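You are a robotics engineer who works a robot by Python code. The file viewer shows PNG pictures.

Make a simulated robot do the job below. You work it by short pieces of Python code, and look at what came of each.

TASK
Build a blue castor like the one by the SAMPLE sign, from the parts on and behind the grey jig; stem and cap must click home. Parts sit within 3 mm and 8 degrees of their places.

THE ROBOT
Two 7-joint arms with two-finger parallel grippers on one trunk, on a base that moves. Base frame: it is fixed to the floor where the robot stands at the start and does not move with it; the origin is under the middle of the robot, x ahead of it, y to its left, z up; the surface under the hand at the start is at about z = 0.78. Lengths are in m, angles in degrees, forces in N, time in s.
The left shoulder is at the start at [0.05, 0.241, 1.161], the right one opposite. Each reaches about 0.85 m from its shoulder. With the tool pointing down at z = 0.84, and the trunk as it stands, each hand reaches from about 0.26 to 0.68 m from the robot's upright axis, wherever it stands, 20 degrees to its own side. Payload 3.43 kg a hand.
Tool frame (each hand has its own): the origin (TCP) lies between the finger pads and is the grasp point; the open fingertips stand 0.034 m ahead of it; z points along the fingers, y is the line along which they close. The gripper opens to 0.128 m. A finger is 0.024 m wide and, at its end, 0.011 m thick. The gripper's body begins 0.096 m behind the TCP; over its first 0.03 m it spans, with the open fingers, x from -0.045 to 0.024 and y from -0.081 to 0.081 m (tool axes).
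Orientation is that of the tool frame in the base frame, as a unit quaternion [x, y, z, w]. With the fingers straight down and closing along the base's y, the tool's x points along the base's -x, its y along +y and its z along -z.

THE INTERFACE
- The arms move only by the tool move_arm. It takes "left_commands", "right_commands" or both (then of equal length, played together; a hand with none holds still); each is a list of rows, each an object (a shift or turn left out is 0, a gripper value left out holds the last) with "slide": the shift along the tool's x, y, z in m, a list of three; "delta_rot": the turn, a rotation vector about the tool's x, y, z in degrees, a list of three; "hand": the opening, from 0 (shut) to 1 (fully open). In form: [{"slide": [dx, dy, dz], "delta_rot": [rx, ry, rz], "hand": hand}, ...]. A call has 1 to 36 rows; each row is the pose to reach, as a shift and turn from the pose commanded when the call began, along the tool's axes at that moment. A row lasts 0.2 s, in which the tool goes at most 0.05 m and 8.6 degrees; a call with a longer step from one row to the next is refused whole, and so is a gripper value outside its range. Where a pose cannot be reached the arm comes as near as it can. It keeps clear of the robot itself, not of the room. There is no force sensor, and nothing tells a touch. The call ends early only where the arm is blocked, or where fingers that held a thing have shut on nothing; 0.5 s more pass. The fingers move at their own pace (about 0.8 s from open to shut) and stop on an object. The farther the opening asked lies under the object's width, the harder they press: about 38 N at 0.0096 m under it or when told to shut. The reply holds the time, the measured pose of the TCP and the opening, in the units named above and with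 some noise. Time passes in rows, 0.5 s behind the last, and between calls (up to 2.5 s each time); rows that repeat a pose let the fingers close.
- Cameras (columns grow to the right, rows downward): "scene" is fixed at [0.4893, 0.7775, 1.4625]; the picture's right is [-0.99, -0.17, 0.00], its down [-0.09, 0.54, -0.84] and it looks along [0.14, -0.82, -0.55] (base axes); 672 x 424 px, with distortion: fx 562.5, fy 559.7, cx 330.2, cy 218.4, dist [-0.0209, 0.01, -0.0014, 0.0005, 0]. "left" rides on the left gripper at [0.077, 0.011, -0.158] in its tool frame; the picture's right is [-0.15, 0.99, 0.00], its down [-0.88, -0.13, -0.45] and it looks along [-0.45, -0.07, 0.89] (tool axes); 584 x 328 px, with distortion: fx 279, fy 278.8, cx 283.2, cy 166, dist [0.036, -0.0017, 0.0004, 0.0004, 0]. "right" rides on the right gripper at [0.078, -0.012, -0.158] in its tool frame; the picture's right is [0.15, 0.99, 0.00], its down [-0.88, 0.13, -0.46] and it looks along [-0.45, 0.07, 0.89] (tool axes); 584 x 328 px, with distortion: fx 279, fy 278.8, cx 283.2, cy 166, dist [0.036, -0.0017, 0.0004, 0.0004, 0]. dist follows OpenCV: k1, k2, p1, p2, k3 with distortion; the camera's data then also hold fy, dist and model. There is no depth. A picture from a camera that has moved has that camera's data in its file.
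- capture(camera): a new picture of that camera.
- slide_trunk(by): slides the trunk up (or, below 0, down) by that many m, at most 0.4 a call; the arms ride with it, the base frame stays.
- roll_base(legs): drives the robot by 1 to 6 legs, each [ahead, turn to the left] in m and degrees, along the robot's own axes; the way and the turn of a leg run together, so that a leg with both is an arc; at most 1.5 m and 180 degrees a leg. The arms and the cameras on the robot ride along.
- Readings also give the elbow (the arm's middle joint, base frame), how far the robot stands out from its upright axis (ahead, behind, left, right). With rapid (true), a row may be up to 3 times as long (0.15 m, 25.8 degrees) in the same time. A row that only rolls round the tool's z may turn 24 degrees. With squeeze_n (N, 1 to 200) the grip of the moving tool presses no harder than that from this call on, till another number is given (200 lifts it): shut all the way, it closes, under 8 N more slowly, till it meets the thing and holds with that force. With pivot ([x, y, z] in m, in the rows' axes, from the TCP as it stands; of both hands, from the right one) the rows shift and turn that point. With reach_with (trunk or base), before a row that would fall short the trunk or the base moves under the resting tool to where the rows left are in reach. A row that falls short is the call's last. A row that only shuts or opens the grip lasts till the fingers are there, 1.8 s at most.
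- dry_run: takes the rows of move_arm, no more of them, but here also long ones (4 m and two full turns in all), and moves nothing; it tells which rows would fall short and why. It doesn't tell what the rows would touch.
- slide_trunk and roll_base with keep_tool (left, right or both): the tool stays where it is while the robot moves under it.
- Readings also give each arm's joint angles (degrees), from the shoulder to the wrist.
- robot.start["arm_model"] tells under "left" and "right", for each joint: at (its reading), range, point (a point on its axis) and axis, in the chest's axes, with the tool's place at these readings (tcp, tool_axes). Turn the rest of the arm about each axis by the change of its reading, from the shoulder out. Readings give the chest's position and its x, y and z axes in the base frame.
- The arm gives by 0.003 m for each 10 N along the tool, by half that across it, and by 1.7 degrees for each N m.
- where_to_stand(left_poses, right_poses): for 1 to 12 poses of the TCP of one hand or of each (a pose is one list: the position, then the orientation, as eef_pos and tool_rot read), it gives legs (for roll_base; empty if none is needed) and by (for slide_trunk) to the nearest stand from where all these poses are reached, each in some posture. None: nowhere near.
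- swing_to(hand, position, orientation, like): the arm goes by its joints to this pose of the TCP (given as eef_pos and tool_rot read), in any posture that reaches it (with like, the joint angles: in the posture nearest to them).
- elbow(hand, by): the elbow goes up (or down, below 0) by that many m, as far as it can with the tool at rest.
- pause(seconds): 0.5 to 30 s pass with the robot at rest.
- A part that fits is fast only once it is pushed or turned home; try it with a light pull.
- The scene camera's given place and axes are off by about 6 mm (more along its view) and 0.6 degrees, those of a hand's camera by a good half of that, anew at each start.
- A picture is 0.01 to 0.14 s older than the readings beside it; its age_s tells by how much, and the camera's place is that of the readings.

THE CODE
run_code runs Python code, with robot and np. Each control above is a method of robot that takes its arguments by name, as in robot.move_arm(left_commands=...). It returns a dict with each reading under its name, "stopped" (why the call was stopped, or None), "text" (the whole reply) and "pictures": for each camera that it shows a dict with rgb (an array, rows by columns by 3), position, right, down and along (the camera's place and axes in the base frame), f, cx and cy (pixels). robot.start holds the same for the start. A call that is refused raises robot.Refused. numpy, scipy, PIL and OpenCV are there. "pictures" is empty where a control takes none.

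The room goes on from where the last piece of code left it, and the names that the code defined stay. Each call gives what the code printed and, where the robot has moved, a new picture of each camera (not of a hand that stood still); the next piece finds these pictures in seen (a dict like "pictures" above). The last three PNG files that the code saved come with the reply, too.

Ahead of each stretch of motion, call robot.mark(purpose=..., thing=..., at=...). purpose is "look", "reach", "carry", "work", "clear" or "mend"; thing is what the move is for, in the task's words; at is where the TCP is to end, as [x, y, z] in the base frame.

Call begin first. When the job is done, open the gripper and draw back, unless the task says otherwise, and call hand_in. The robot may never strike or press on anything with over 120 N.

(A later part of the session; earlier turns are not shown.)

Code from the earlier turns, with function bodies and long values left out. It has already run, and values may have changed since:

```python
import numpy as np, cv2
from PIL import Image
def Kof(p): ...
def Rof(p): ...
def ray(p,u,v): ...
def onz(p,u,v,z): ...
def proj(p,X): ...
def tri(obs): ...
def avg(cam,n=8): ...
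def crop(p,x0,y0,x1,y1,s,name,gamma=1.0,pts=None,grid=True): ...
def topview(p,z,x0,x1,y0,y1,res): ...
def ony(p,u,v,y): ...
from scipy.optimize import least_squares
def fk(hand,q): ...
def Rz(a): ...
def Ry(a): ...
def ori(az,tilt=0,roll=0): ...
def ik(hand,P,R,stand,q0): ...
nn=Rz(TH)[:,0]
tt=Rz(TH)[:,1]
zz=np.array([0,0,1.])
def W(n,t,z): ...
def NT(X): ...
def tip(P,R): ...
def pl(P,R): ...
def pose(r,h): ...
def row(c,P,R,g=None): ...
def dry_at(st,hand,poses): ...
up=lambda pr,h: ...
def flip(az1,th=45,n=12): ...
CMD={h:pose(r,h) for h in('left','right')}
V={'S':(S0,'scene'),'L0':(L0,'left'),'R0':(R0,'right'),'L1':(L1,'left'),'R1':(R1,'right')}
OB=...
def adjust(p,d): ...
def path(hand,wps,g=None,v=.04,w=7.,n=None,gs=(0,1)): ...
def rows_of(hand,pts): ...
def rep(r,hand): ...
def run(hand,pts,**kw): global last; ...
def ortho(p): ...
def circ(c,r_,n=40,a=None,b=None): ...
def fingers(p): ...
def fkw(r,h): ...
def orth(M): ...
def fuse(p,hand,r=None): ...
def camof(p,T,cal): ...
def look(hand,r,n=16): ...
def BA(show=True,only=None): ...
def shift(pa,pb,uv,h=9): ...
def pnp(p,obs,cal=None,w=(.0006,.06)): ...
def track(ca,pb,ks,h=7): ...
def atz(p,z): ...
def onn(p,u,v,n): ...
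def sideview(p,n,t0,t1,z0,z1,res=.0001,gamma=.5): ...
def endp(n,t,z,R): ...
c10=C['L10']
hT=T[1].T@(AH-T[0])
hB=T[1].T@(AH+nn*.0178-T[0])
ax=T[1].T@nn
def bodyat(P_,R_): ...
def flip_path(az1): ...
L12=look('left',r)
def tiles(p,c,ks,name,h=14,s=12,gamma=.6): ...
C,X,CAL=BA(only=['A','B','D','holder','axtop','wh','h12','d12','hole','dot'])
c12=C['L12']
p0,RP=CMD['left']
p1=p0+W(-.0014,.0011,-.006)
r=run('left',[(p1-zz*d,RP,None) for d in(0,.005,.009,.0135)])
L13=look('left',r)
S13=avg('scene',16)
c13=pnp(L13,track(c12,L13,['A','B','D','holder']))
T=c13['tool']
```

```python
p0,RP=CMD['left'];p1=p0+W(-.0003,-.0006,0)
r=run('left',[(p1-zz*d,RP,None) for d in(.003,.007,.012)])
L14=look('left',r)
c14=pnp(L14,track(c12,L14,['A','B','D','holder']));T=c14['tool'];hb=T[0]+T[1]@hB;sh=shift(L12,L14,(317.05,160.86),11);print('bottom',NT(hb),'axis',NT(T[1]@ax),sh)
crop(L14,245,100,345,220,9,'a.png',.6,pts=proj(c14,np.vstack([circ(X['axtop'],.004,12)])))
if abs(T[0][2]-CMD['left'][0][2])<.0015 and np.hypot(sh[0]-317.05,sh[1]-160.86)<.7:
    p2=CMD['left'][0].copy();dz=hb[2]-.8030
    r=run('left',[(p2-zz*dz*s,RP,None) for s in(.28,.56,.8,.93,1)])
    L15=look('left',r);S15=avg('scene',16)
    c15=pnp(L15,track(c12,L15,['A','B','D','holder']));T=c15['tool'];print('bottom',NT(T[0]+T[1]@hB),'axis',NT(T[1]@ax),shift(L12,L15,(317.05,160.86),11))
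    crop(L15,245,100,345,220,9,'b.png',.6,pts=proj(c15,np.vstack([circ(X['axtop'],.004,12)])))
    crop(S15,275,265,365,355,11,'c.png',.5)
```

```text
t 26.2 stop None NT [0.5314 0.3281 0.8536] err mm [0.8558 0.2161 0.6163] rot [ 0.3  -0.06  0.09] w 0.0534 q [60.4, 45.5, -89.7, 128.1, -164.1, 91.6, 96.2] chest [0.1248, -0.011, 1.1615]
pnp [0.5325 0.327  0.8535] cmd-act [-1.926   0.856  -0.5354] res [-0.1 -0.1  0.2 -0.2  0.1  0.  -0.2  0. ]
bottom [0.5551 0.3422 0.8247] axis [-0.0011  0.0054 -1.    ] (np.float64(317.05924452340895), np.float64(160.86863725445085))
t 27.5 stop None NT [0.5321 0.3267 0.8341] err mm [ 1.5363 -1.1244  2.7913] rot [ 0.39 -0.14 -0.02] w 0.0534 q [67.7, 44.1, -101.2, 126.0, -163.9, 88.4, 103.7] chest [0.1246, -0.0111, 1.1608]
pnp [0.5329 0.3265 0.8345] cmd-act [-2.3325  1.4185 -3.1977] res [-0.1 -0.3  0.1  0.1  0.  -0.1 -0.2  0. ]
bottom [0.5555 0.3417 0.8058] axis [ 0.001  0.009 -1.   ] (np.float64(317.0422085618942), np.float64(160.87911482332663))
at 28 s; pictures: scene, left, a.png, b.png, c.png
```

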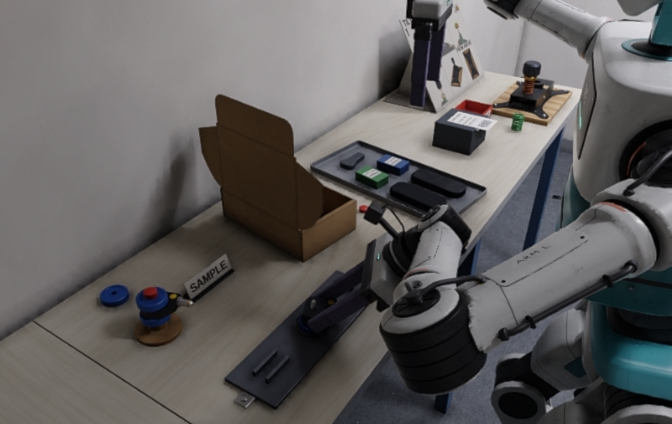

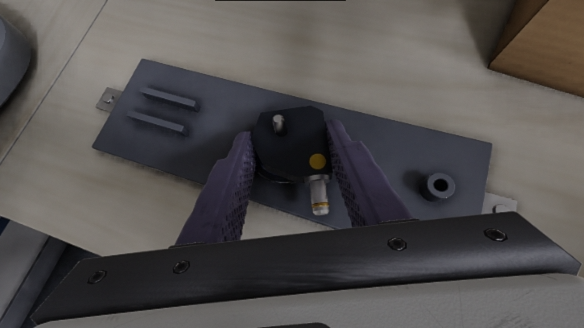

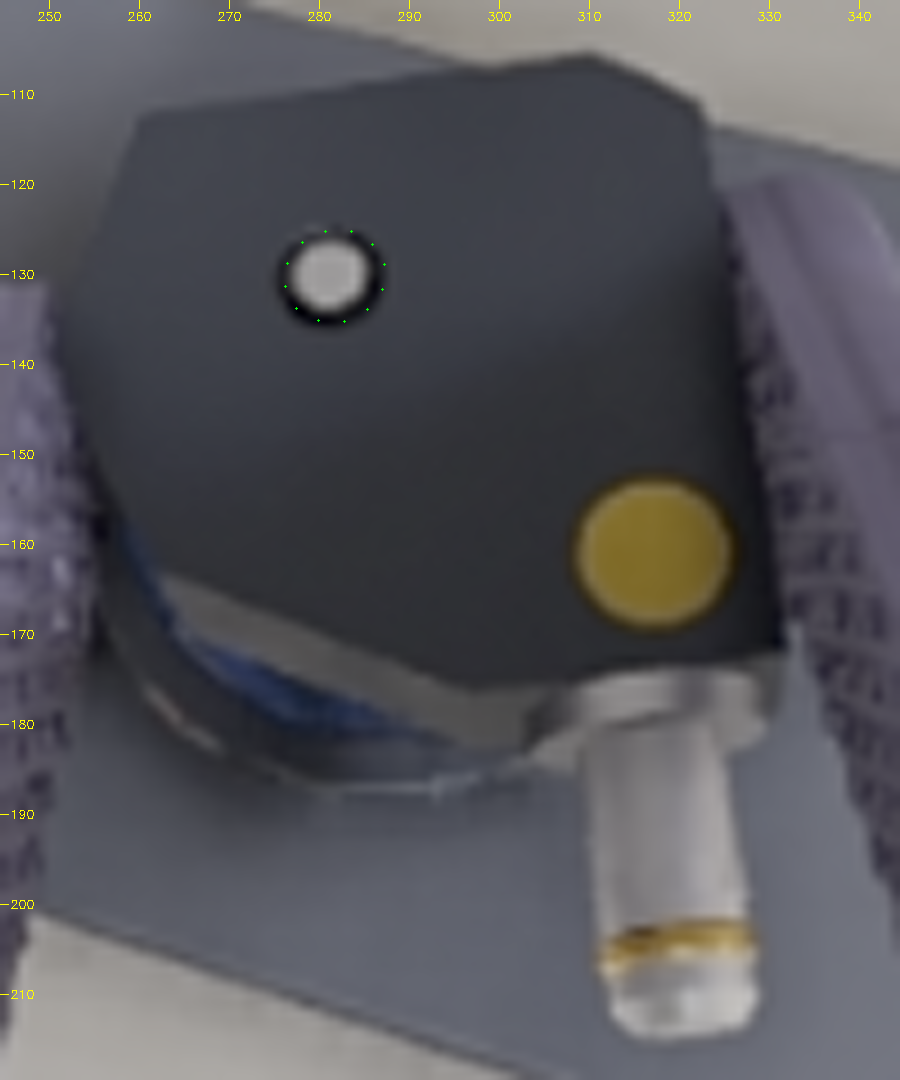

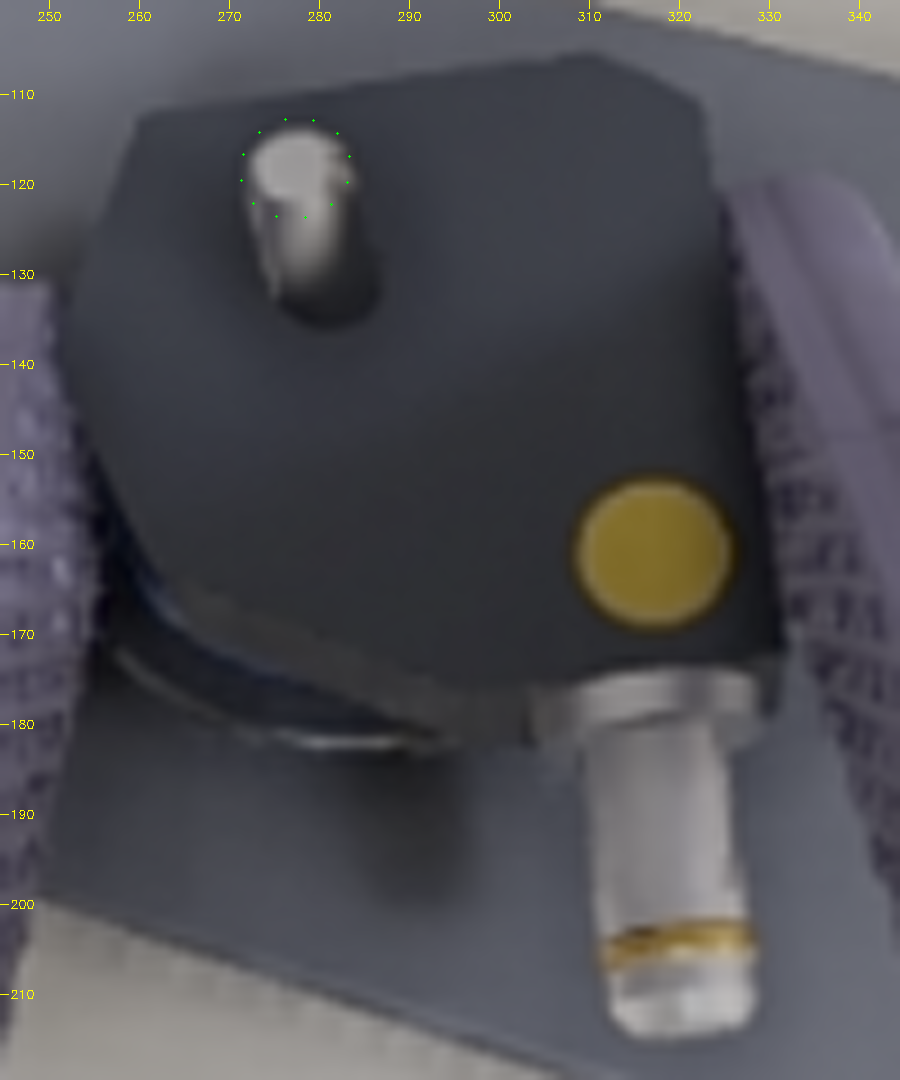

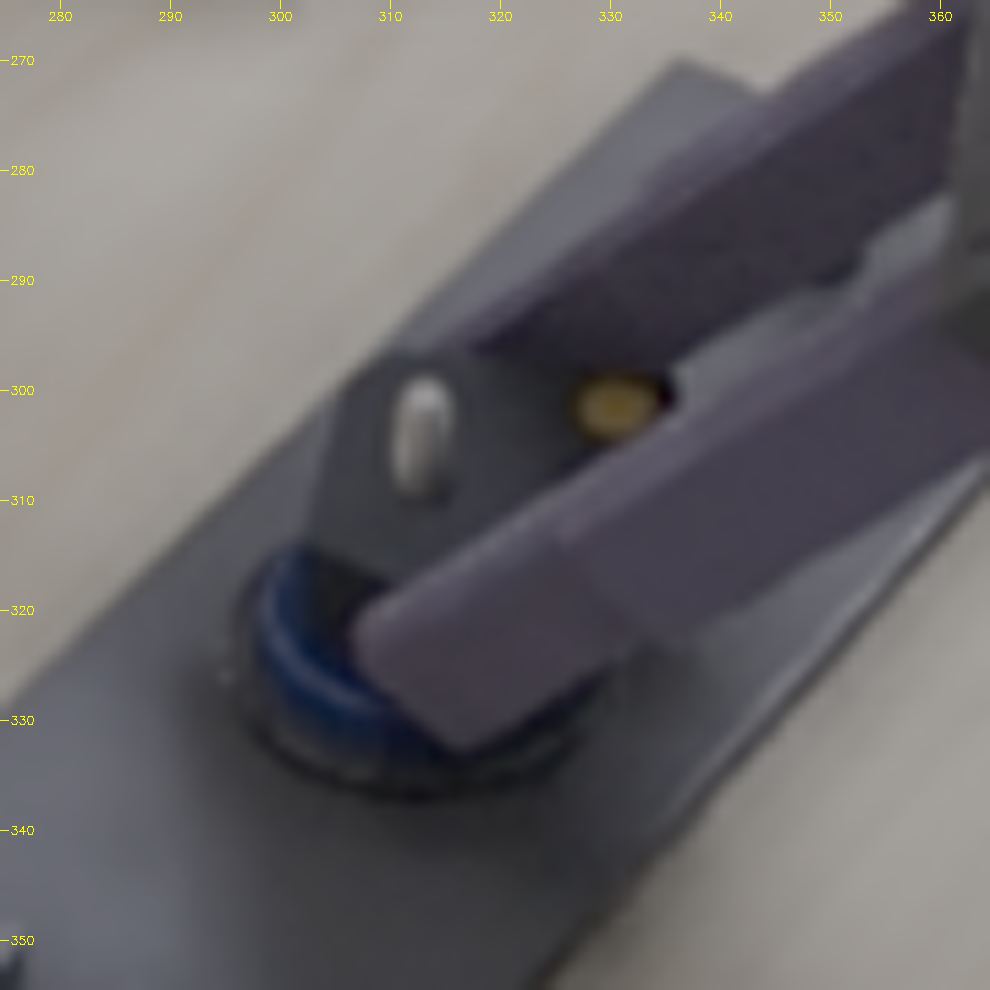

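```python
sc=C['S']
WH=onz(sc,113.5,292.3,.794);print('wheel',WH,NT(WH))
print('sample cap top',[ (z,NT(onz(sc,149.8,291,z))) for z in(.86,.87)],'disc',NT(onz(sc,158,327.5,.786)),NT(tri([(sc,150.2,294,),(c10,331,229)])[0]))
print('wall',NT(onz(sc,0,338,.78)),NT(onz(sc,100,275,.78)),'edge',NT(onz(C['L1'],300,117,.78)))
kn=tri([(sc,497,385),(C['L1'],175,29)]);print('knee',kn,Rz(10)@(kn[0]-[.125,-.011,0]),'leg',onz(C['L1'],176,66,0))
cur=(.125,-.011,-10)
def after(st,leg):
    a=np.radians(leg[1]);d=np.array([leg[0]*np.sinc(a/np.pi),leg[0]*(1-np.cos(a))/a if a else 0,0]);p=Rz(st[2])@d;return(st[0]+p[0],st[1]+p[1],st[2]+leg[1])
def conv(frm,to,P,R):
    H=Rz(to[2]-frm[2]);return H@(P-[frm[0],frm[1],0])+[to[0],to[1],0],H@R
st2=after(cur,[.08,-16]);print(st2)
RW=ori(-8,25,180);PW=atz(WH,.7875)-RW[:,2]*.034
pre=(W(.74,.40,1.0),ori(-12,27,180));pre1=conv(st2,cur,*pre);print('pre now',NT(pre1[0]))
p0,RP=CMD['left']
pts=path('left',[(p0+zz*.04-RP[:,2]*.015,RP),(W(.56,.40,.96),ori(3,36,180)),pre1])
more=[conv(st2,cur,PW+zz*h,RW)+(None,) for h in(.12,.05,0)]
print(len(pts),robot.dry_run(left_commands=rows_of('left',pts+more))['text'])
q=np.array(r['left_joint angles'])
for P_,R_,_ in pts[::2]+more:
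    q,e,el,wr=ik('left',P_,R_,list(cur)+[1.16],q);print(np.round(q),round(e,1),el.round(2),wr.round(2))
```

```text
wheel [1.019  0.0829 0.794 ] [0.9047 0.476  0.794 ]
sample cap top [(0.86, array([0.7821, 0.4841, 0.86  ])), (0.87, array([0.7716, 0.4912, 0.87  ]))] disc [0.7749 0.49   0.786 ] [0.7748 0.4904 0.8602]
wall [0.9861 0.6505 0.78  ] [0.9845 0.4473 0.78  ] edge [0.4194 0.2693 0.78  ]
knee (array([ 0.258 , -0.2004,  0.3651]), [array([-0.92, -0.27]), array([-0.22, -0.87])]) [ 0.1638 -0.1634  0.3651] leg [ 0.3546 -0.3906  0.    ]
(np.float64(0.2008375443543552), np.float64(-0.035641111874666634), -26)
pre now [0.542  0.5284 1.    ]
10 every row is in reach
[  69.   45. -100.  128. -162.   90.  103.] 0.0 [ 0.27  0.45 -0.09] [ 0.3   0.15 -0.15]
[  75.   47.  -94.  133. -150.   93.   99.] 0.0 [ 0.27  0.45 -0.06] [ 0.3   0.16 -0.08]
[  83.   55.  -86.  125. -131.   86.   83.] 0.0 [ 0.24  0.48 -0.02] [ 0.37  0.21 -0.02]
[  86.   62.  -81.  117. -119.   84.   69.] 0.0 [ 0.21  0.5  -0.01] [0.4  0.27 0.02]
[  88.   68.  -79.  110. -110.   83.   55.] 0.0 [ 0.18  0.52 -0.  ] [0.42 0.34 0.05]
[  84.   47.  -80.   56. -108.   70.   28.] 0.0 [ 0.28  0.45 -0.02] [ 0.57  0.43 -0.01]
[  77.   46.  -81.   53. -109.   62.   29.] 0.0 [ 0.28  0.45 -0.05] [ 0.57  0.43 -0.08]
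[  73.   43.  -81.   49. -109.   57.   28.] 0.0 [ 0.28  0.44 -0.07] [ 0.57  0.43 -0.13]
at 28 s; pictures: scene
```

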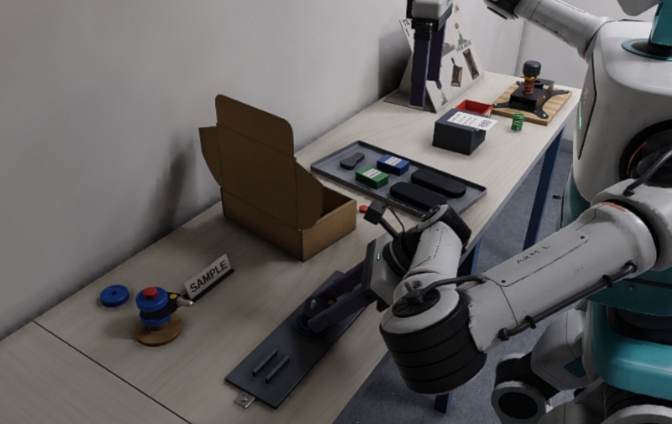

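```python
p0,RP=CMD['left']
mid=(W(.70,.42,.985),ori(-6,28,180))
robot.mark(purpose='clear',thing='castor body with stem',at=mid[0].tolist())
first=[(p0+zz*.002,RP,None),(p0+zz*.002,RP,.56)]
sv=CMD['left'];CMD['left']=(p0+zz*.002,RP)
pts=path('left',[(p0+zz*.04-RP[:,2]*.008,RP),(W(.59,.365,.95),ori(-2,36,180)),mid]);CMD['left']=sv
t_=robot.dry_run(left_commands=rows_of('left',first+pts))['text'];print(t_)
r=run('left',first+pts)
L16=look('left',r);S16=avg('scene',16)
crop(S16,275,265,365,355,11,'c.png',.5)
crop(L16,0,0,584,328,2,'a.png',.7)
```

```text
every row is in reach
t 31.0 stop None NT [0.7015 0.4198 0.9857] err mm [ 1.4532 -0.238   0.7   ] rot [-0.05  0.05 -0.03] w 0.0718 q [89.6, 38.0, -83.3, 80.0, -111.7, 76.9, 47.3] chest [0.1248, -0.011, 1.1611]
at 31 s; pictures: scene, left, c.png, a.png
```

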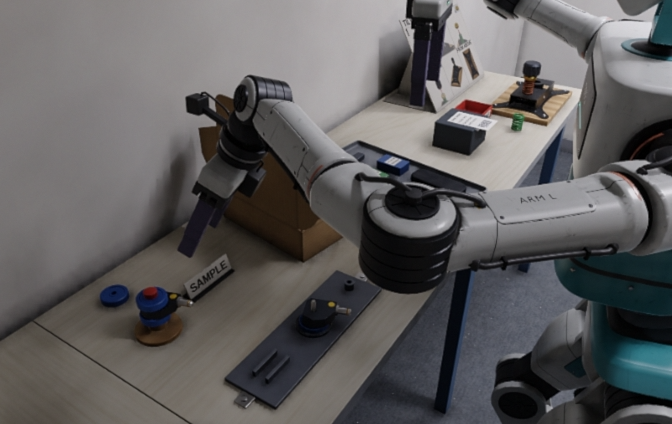

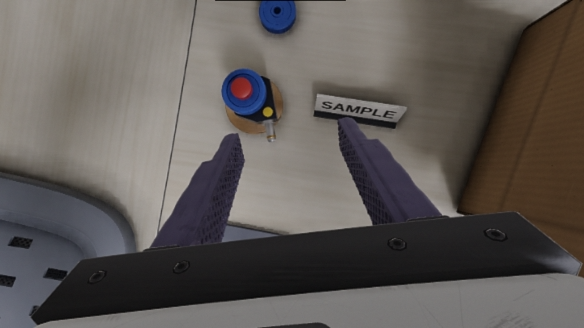

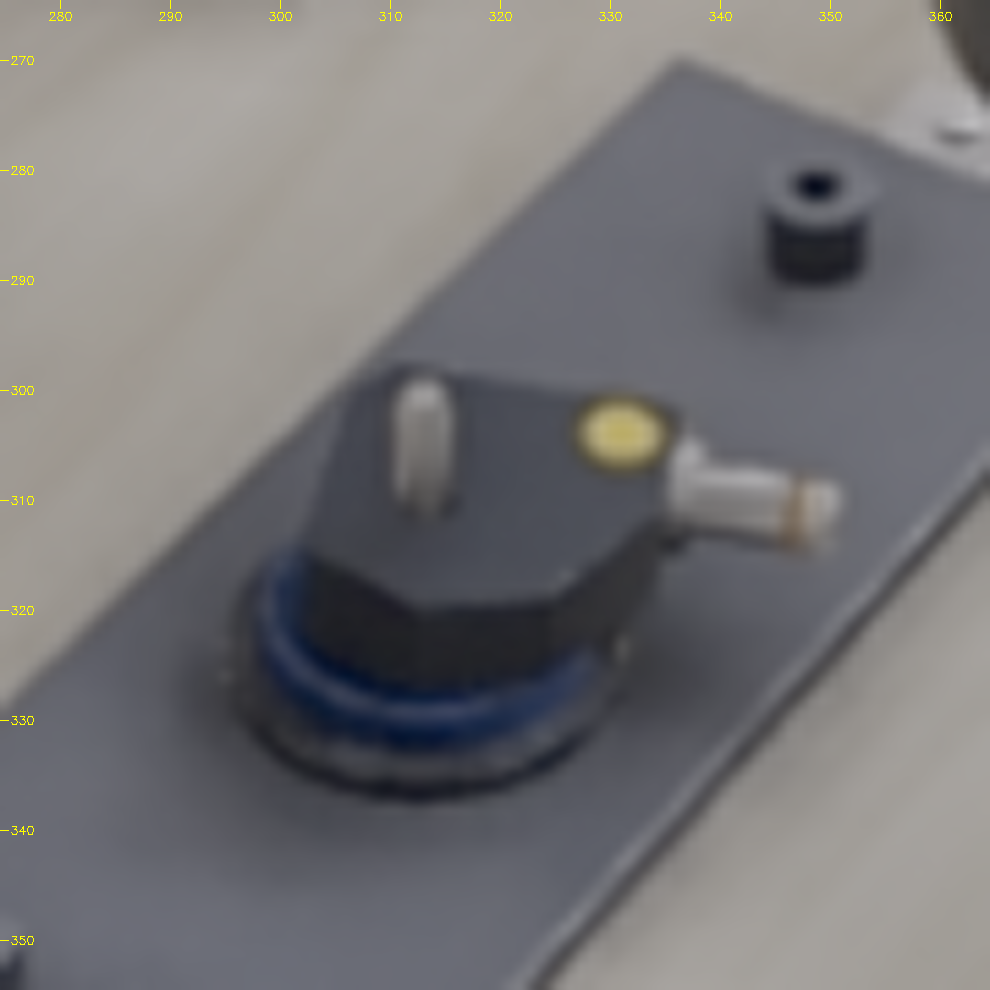

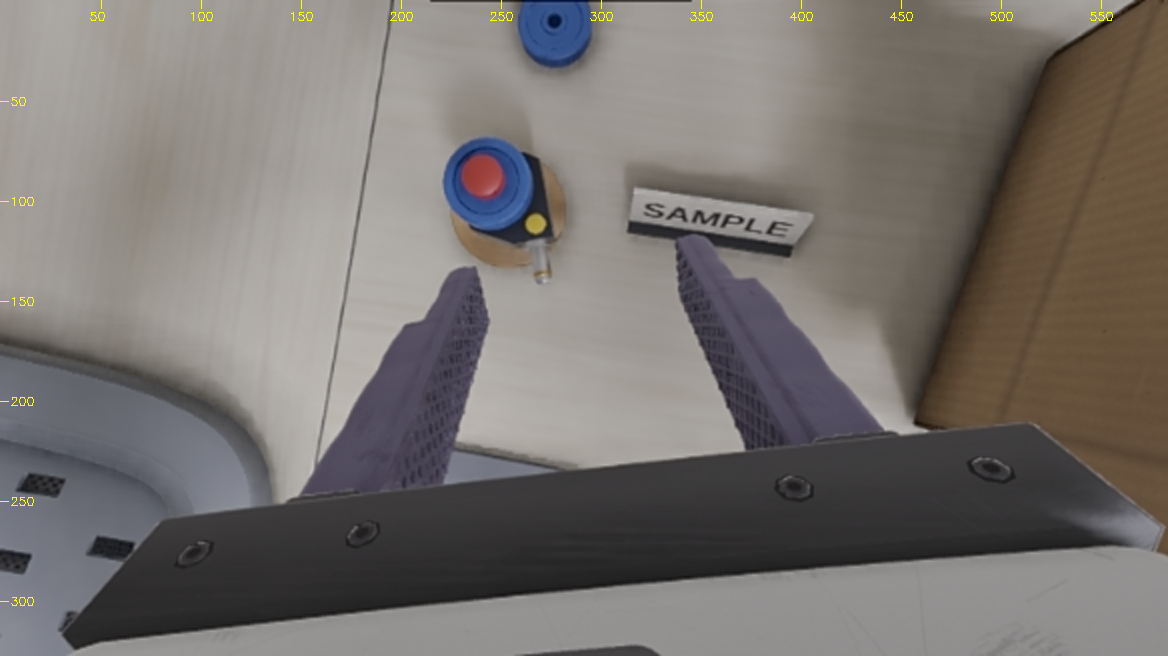

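```python
c16=camof(L16,L16['T'],CAL['left'])
WH,res=tri([(sc,113.5,292.3),(c16,276.7,10.3)]);print(NT(WH),res,NT(tri([(sc,149.8,290.8),(c16,240.3,87.3)])[0]))
crop(L16,205,0,315,150,8,'a.png',.7)
robot.mark(purpose='reach',thing='second wheel',at=PW.tolist())
r=robot.roll_base(legs=[[.08,-16]],keep_tool='left');print(r['text'])
```

```text
[0.8974 0.4786 0.7985] [array([0.99, 0.34]), array([-0.59, -1.47])] [0.7725 0.4899 0.8689]
time: 34.3
left_eef_pos: [0.8088, 0.1095, 0.9848]
left_tool_rot: [0.968, -0.052, 0.244, 0.013]
left_gripper_width: 0.0718
left_joint angles: [86.5, 77.5, -79.8, 118.0, -112.1, 82.2, 61.0]
left_elbow: [0.5657, 0.3908, 1.1568]
right_eef_pos: [0.4947, -0.3663, 1.1189]
right_tool_rot: [0.226, 0.974, 0.002, 0.0]
right_gripper_width: 0.1279
right_joint angles: [102.1, 37.2, -68.8, 102.2, -73.1, 115.1, -109.4]
right_elbow: [0.2881, -0.5416, 1.2241]
trunk travel left (down, up): [-0.332, 0.069]
robot x, y, heading: [0.2018, -0.0334, -26.0]
stands out: [0.522, 0.28, 0.603, 0.482]
chest position: [0.2021, -0.0364, 1.161]
chest axes: [[0.8975, -0.4409, -0.0001], [0.4409, 0.8975, 0.0001], [0.0001, -0.0002, 1.0]]
at 34 s; pictures: scene, right, a.png
```

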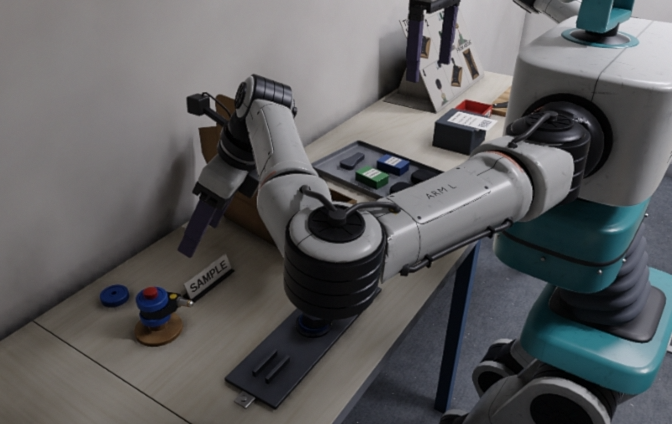

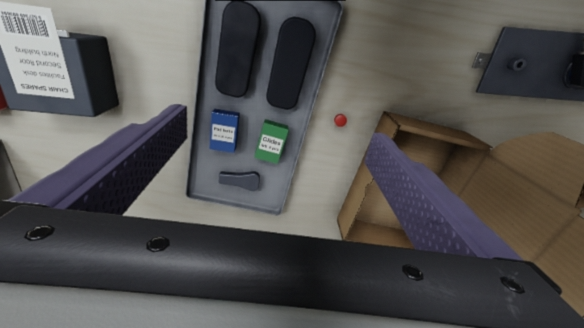

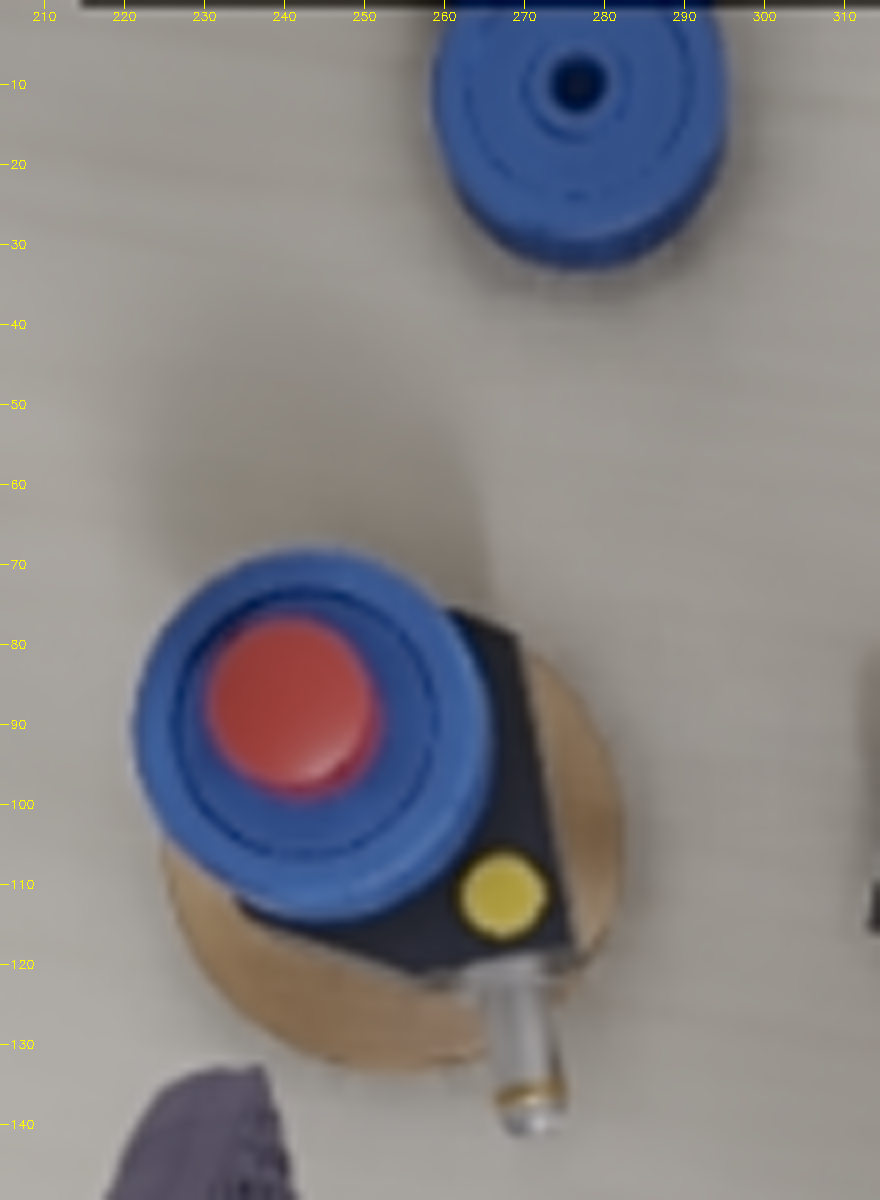

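```python
CMD['right']=pose(r,'right');R2=look('right',r)
L17=look('left',r)
PW=W(.899,.478,.7875)-RW[:,2]*.034
pts=path('left',[(W(.83,.465,.955),ori(-8,26,180)),(PW+zz*.085,RW),(PW+zz*.035,RW)])
print(len(pts),robot.dry_run(left_commands=rows_of('left',pts+[(PW,RW,None)]))['text'])
robot.mark(purpose='reach',thing='second wheel',at=PW.tolist())
r=run('left',pts)
L18=look('left',r);S18=avg('scene',16)
c18=camof(L18,L18['T'],CAL['left']);print(NT(L18['T'][0]))
crop(L18,215,80,365,210,8,'a.png',.7,pts=proj(c18,circ(W(.899,.478,.795),.025)))
crop(S18,80,190,230,350,6,'c.png',.6)
```

```text
9 every row is in reach
t 37.0 stop None NT [0.8889 0.4733 0.8555] err mm [ 3.7534 -0.9684  2.1855] rot [-0.08 -0.42 -0.04] w 0.0718 q [75.1, 46.6, -80.0, 54.8, -109.9, 60.8, 29.7] chest [0.2021, -0.0363, 1.161]
[0.8891 0.4722 0.8555]
at 37 s; pictures: scene, left, a.png, c.png
```

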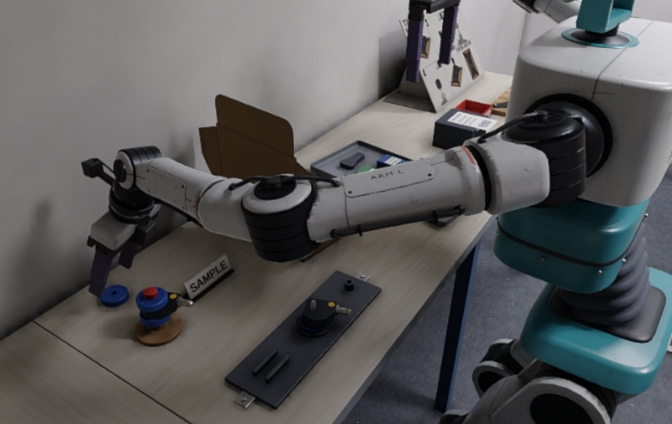

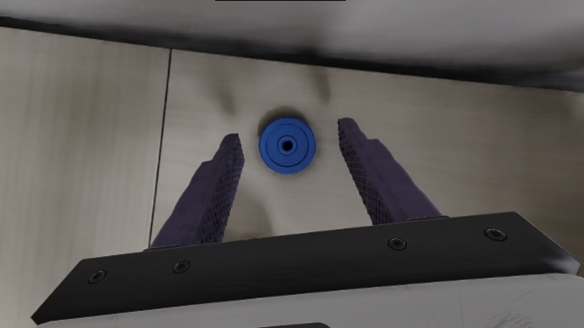

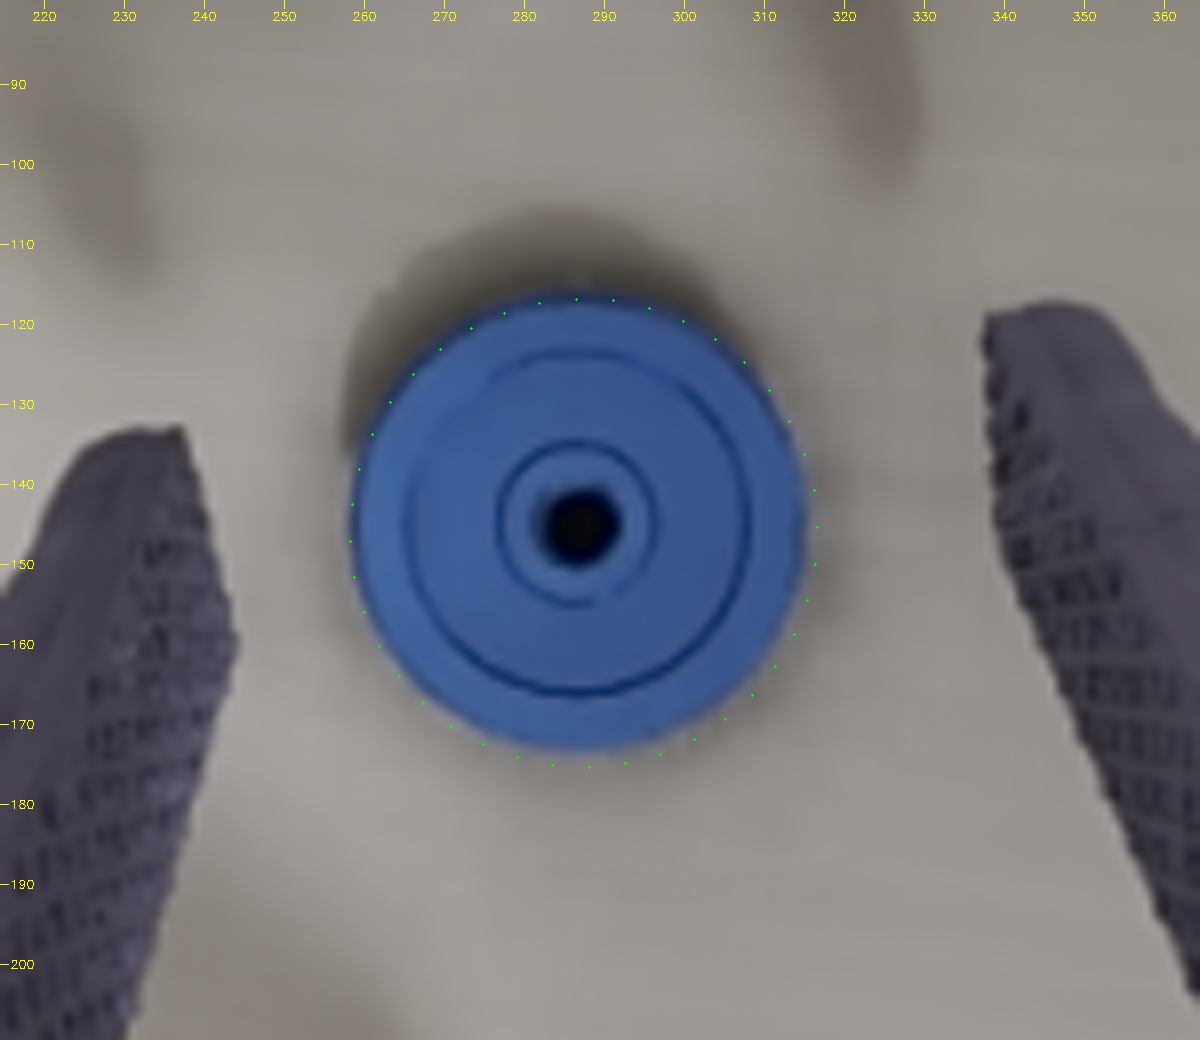

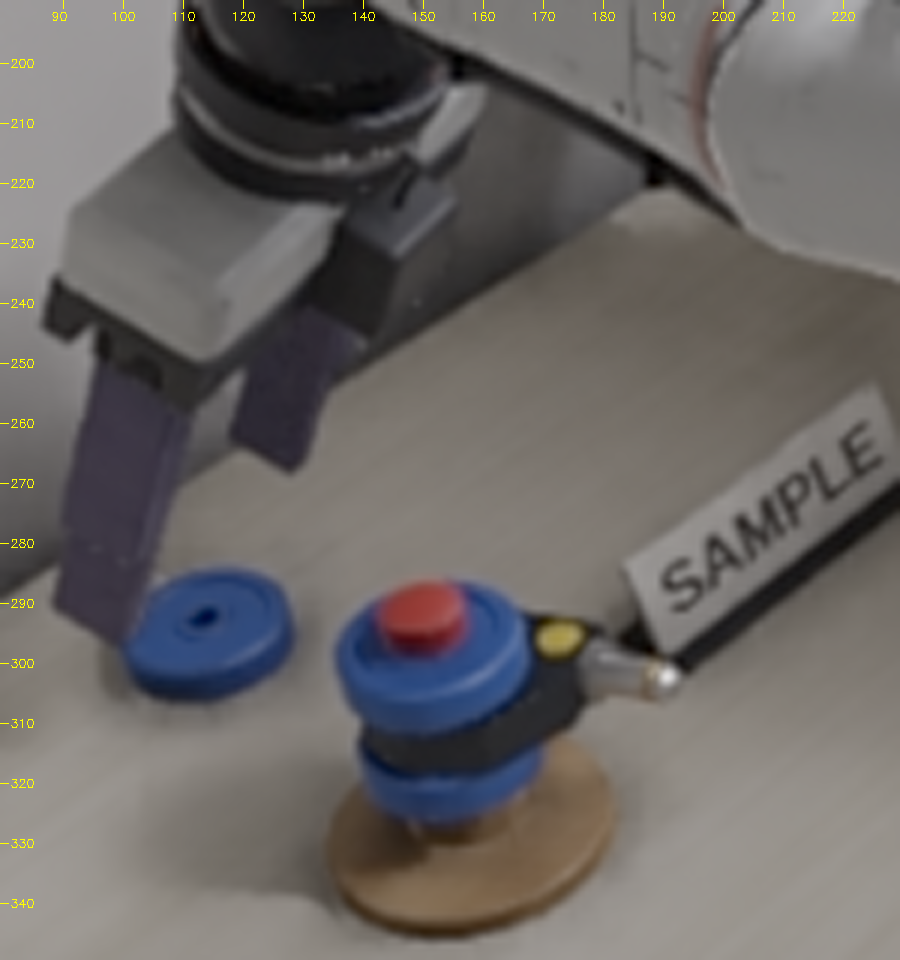

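```python
V['L16']=(L16,'left');V['L18']=(L18,'left');V['L17']=(L17,'left')
OB['S'].update(lw=(113.5,292.3),sdot=(172.7,295.8),scap=(149.8,290.7),holder=(348.7,281.4))
OB['L16']=dict(lw=(276.7,9.9),sdot=(267.4,111.3),scap=(240.2,87.2));OB['L17']={k:shift(L16,L17,v,8) for k,v in OB['L16'].items()};OB['L18']=dict(lw=(286.6,145.0,.3))
C,X,CAL=BA(only=['lw','sdot','scap','axtop','wh','C','cap'])
T=C['L18']['tool'];fw=Rz(-8)[:,0];print('tool z',NT(T[1][:,2]),NT(RW[:,2]))
want=atz(X['lw'],.7878)+fw*.0065
dv=want-(T[0]+T[1][:,2]*.034);print(NT(dv))
tgt=CMD['left'][0]+dv
robot.mark(purpose='reach',thing='second wheel',at=tgt.tolist())
r=run('left',path('left',[(tgt+zz*.012,RW),(tgt,RW)],g=.48,v=.016))
L19=look('left',r);S19=avg('scene',16)
c19=camof(L19,L19['T'],CAL['left']);print(NT(L19['T'][0]+L19['T'][1][:,2]*.034),NT(want))
crop(L19,215,80,365,210,8,'a.png',.7,pts=proj(c19,circ(X['lw'],.0183)))
crop(S19,80,190,230,350,6,'c.png',.6)
```

```text
scene [-6.4889 -0.8703 -1.3978] [ 0.0507 -0.0896 -0.1128]
left [-2.906   0.4274 -2.9537] [-0.21   -0.186  -0.0649]
right [2.4381 4.52   8.605 ] [-0.0999  0.1085 -0.0165]
fing [-1.2714  0.8041 -0.8574] [-0.2  0.2  0.2  0.   0.7 -0.6  0.3 -1.1  0.3 -0.5  0.1 -0.2  0.3  0.2
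  0.1  0.9 -0.1 -0.4 -0.7 -0.4]
S [-0.  0.  0. -0. -0.  0.] 
L0 [ 0.2  0.5 -0.   0.3 -0.1  0.3] [0.1914 0.2364 1.1038]
R0 [-0.4 -0.4 -0.1 -0.3  0.3 -0.1] [0.4409 0.0074 1.1191]
L1 [ 0.2 -0.1  0.3 -0.2 -0.3  0.2] [0.3486 0.2393 1.1046]
R1 [ 0.4  0.7  0.3  0.3 -0.3 -0. ] [ 0.5542 -0.0306  1.1192]
L2 [ 0.1 -1.2 -0.1 -0.1  0.1 -0.4] [0.5521 0.2244 0.892 ]
L3 [ 1.8 -0.7  0.9 -0.  -0.1 -0.3] [0.5551 0.2272 0.8403]
L4 [-0.5 -0.5  0.1 -0.1  0.  -0. ] [0.5555 0.2281 0.8416]
L5 [-0.8  0.7 -0.6  0.1  0.2  0.2] [0.5546 0.4754 0.9084]
L10 [ 0.1 -0.2 -0.6  0.  -0.1  0.1] [0.5356 0.4555 0.832 ]
L12 [-1.3  1.7 -0.6  0.4  0.3  0.2] [0.5345 0.3261 0.8848]
L16 [ 0.4 -0.2  0.3 -0.1 -0.3 -0.1] [0.7021 0.4182 0.9859]
L17 [ 0.5 -0.3  0.3 -0.1 -0.3 -0.1] [0.7025 0.4173 0.9853]
L18 [-0.8  0.1 -0.   0.   0.1  0. ] [0.8887 0.4721 0.8555]
C [0.5063 0.1934 0.7869] {'S': (-0.3, -0.2), 'L0': (0.4, 0.1), 'R0': (0.2, -0.2), 'L1': (-0.3, 0.1), 'R1': (0.2, 0.3), 'L2': (-0.1, 0.1), 'L3': (-0.0, -0.1), 'L4': (-0.1, -0.1)}
axtop [0.5552 0.3422 0.8416] {'S': (0.2, 0.3), 'L1': (-0.1, 0.0), 'R1': (0.4, 0.3), 'L2': (0.2, 0.1), 'L3': (0.2, -0.0), 'L4': (0.2, -0.1), 'L5': (-0.0, -0.4), 'L10': (-0.5, -0.8)}
wh [0.5549 0.3426 0.8012] {'S': (0.3, -0.2), 'L1': (0.0, -0.0), 'R1': (-0.1, 0.3), 'L2': (-0.4, 0.1), 'L3': (-0.2, 0.4), 'L4': (-0.3, 0.2), 'L5': (0.1, -0.6), 'L10': (0.7, 0.7)}
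cap [ 0.6725 -0.0267  0.789 ] {'S': (-0.1, -0.0), 'R0': (-0.1, -0.1), 'R1': (0.1, 0.1)}
lw [0.8997 0.4787 0.7941] {'S': (0.1, 0.5), 'L16': (0.0, -0.3), 'L17': (0.1, -0.2), 'L18': (0.0, 0.1)}
sdot [0.7564 0.4607 0.8428] {'S': (0.1, 0.0), 'L16': (-0.0, 0.0), 'L17': (0.0, -0.1)}
scap [0.773  0.4902 0.8673] {'S': (-0.1, -0.0), 'L16': (0.0, 0.1), 'L17': (-0.0, -0.0)}
tool z [ 0.414   0.1076 -0.9039] [ 0.408   0.1101 -0.9063]
[ 0.0031  0.0047 -0.0369]
t 38.5 stop None NT [0.8915 0.4767 0.8167] err mm [ 3.2039 -2.2392  0.3216] rot [-0.16 -0.18 -0.03] w 0.0613 q [71.8, 43.6, -80.0, 48.6, -109.3, 56.4, 27.1] chest [0.2021, -0.0363, 1.161]
[0.9063 0.4795 0.7875] [0.906  0.4804 0.7878]
at 38 s; pictures: scene, left, a.png, c.png
```

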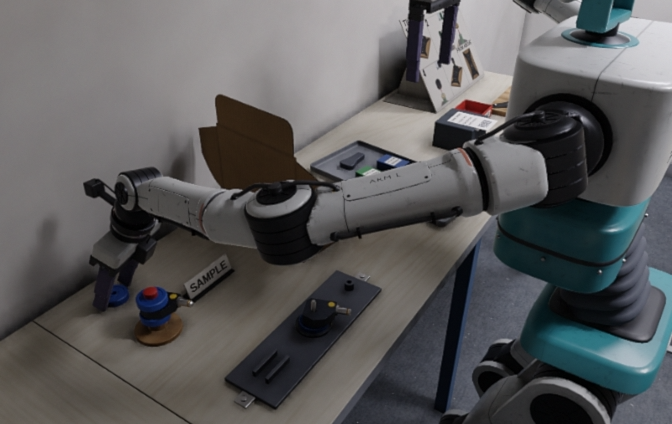

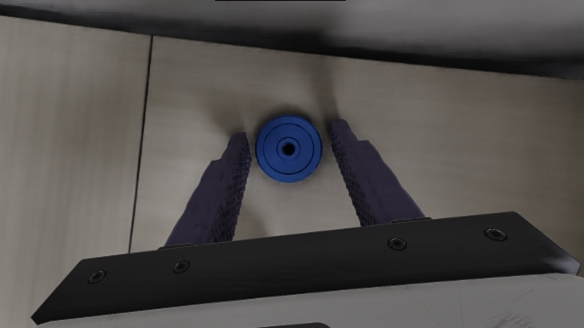

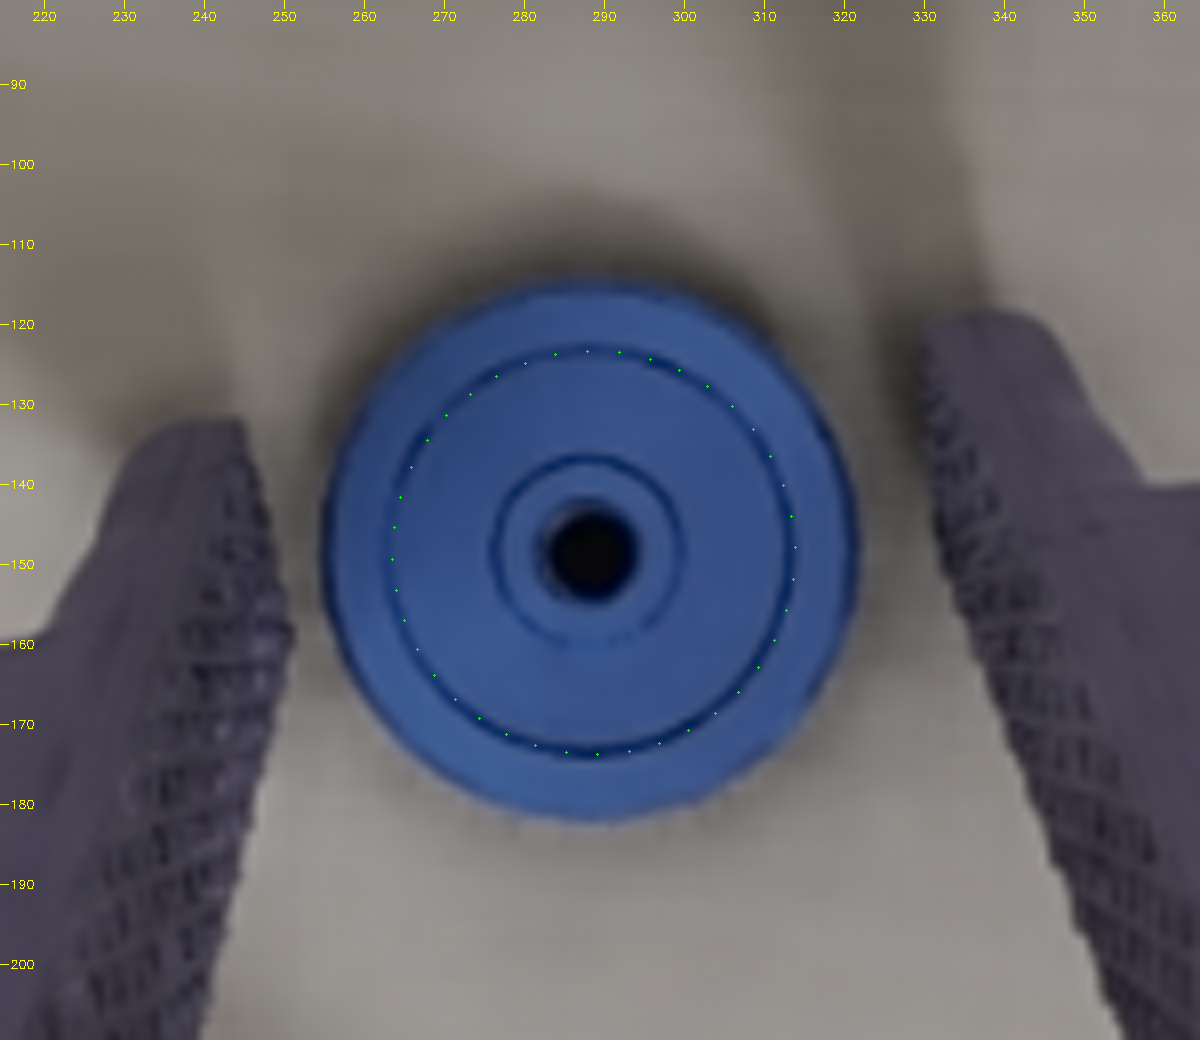

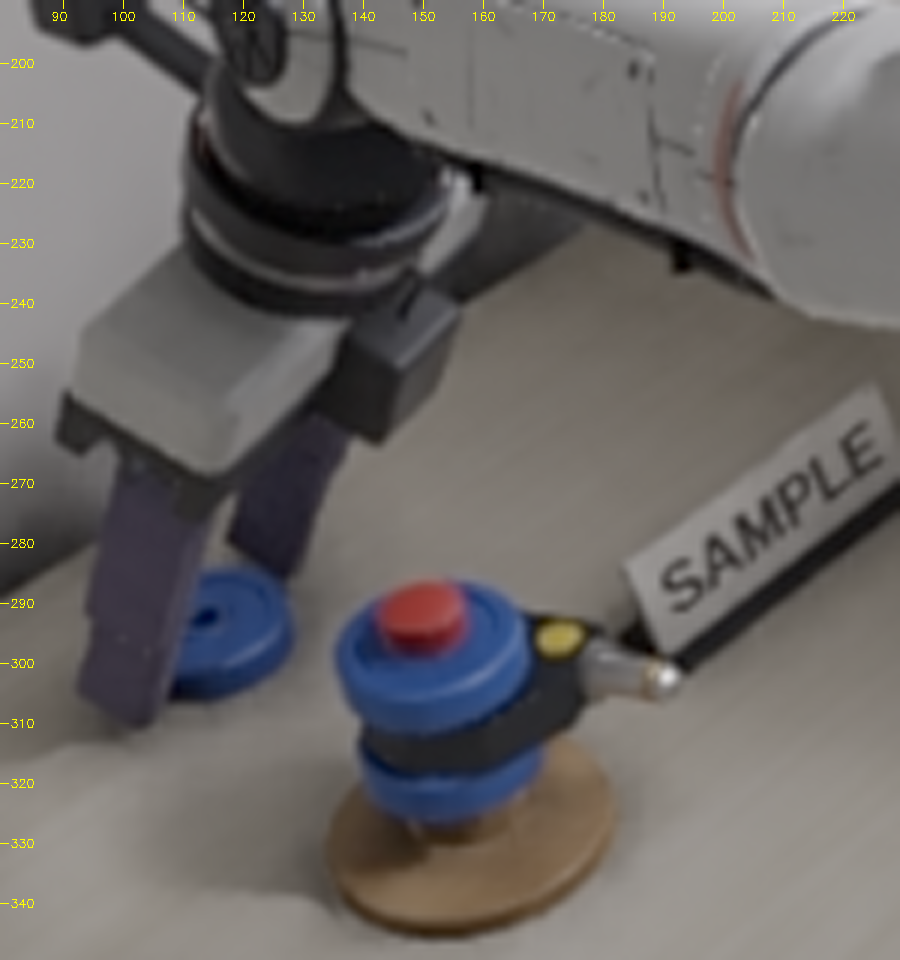

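```python
tgt=CMD['left'][0]+Rz(-8)[:,1]*.0008
r=run('left',[(tgt,RW,.44),(tgt,RW,.28)])
L20=look('left',r)
from scipy.ndimage import map_coordinates
def ringfit(c,P0,r0,a=None,b=None,freeR=True,span=.0015):
    a=nn if a is None else a;b=tt if b is None else b
    G=c['rgbf'].mean(2);P=np.array(P0,float);rr=r0
    for it in range(3):
        an=np.linspace(0,2*np.pi,72,endpoint=False);ds=np.linspace(-span,span,31);o=[]
        for t in an:
            e=np.cos(t)*a+np.sin(t)*b
            g=lambda off:map_coordinates(G,proj(c,P+np.outer(rr+ds+off,e)).T[::-1],order=3,prefilter=False)
            v=np.minimum(g(-.0014),g(.0014))-g(0);v2=(g(-.0012)+g(.0012))/2-g(0);i=v2.argmax();o.append((ds[i],max(v[i],0)))
        o=np.array(o);w=np.clip(o[:,1]/np.percentile(o[:,1],60),0,1)
        A=np.c_[np.cos(an),np.sin(an),np.ones(72)*freeR]
        s=least_squares(lambda x:(A@x-o[:,0]*1000)*w,np.zeros(3),loss='soft_l1',f_scale=.2)
        P=P+(s.x[0]*a+s.x[1]*b)/1000;rr+=s.x[2]*freeR/1000
    return P,rr,np.std(s.fun)
for nm,c in(('18',C['L18']),('19',c19)):
    P_,rr,e=ringfit(c,X['lw'],.0183);print(nm,NT(P_),rr,e,proj(c,P_))
for nm in('L2','L3','L5'):
    P_,rr,e=ringfit(C[nm],X['wh'],.0183);print(nm,NT(P_),rr,e,proj(C[nm],P_))
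c20=camof(L20,L20['T'],CAL['left']);T=L20['T'];P_,rr,e=ringfit(c20,X['lw'],.0183);print('20',NT(P_),rr,e,proj(c20,P_),NT(T[0]))
wT=T[1].T@(P_-T[0]);wax=T[1].T@-zz;print(wT,wax)
crop(L20,215,80,365,210,8,'a.png',.7,pts=proj(c20,circ(P_,rr)))
def wheel_path(az):
    p0=CMD['left'][0];R1_=ori(az,25,180);e=X['axtop']+zz*.026-R1_@wT-W(.002,-.001,0)
    return path('left',[(p0+zz*.05,RW),(W(.86,.455,.935),ori(-8+(az+8)*.1,25,180)),(W(.76,.415,.95),ori(-8+(az+8)*.4,25,180)),(e+W(.04,.003,.03),ori(-8+(az+8)*.9,25,180)),(e,R1_)])
for az in(-45,-60,-75):
    pts=wheel_path(az);print(az,len(pts),robot.dry_run(left_commands=rows_of('left',pts+[(pts[-1][0]-zz*.04,pts[-1][1],None)]))['text'])
    q=np.array(r['left_joint angles'])
    for P_,R_,_ in pts: q,e,el,wr=ik('left',P_,R_,[.202,-.036,-26.1,1.16],q)
    print('    ',np.round(q),round(e,1),'elbow',el.round(2),'wrist',wr.round(2))
```

```text
t 39.4 stop None NT [0.8914 0.4781 0.8187] err mm [ 3.3621 -1.6196  2.3216] rot [-0.16 -0.18 -0.03] w 0.0484 q [71.8, 43.9, -80.0, 48.9, -109.3, 56.5, 27.1] chest [0.2021, -0.0363, 1.161]
18 [0.8998 0.4788 0.7941] 0.01827584329676865 0.05020653874447461 [[286.5619 144.967 ]]
19 [0.8997 0.4792 0.7941] 0.018258091802556033 0.038038205323829295 [[287.9307 148.548 ]]
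L2 [0.5556 0.3427 0.8012] 0.01841576900700433 0.061243270598342725 [[419.077  101.2825]]
L3 [0.5553 0.3418 0.8012] 0.018304575502416553 0.05972497906746416 [[444.6612 115.7432]]
L5 [0.5552 0.3429 0.8012] 0.018414593572364114 0.08409097303034538 [[157.6782 131.2939]]
20 [0.8995 0.479  0.7941] 0.01825947604866355 0.04111440132338991 [[289.9018 148.3279]] [0.8917 0.477  0.8187]
[-0.0032  0.0001  0.0257] [-0.4247 -0.0034  0.9053]
-45 14 left hand would fall short: row 14 (row 14: joint 4 at its end (1 is at the shoulder); short by 0.008 m and 0.0 degrees; another posture of the arm reaches the last pose; with reach_with the robot looks for a place from which the rows are in reach)
     [  82.   99.  -97.  144. -114.   58.   31.] 3.2 elbow [0.02 0.55 0.  ] wrist [ 0.24  0.35 -0.05]
-60 14 every row is in reach
     [  71.  101.  -87.  140. -103.   53.    8.] 0.0 elbow [0.01 0.55 0.01] wrist [ 0.25  0.38 -0.05]
-75 15 every row is in reach
     [ 71. 100. -86. 135. -91.  53. -16.] 0.0 elbow [0.02 0.55 0.01] wrist [ 0.27  0.4  -0.05]
at 39 s; pictures: scene, left, a.png
```

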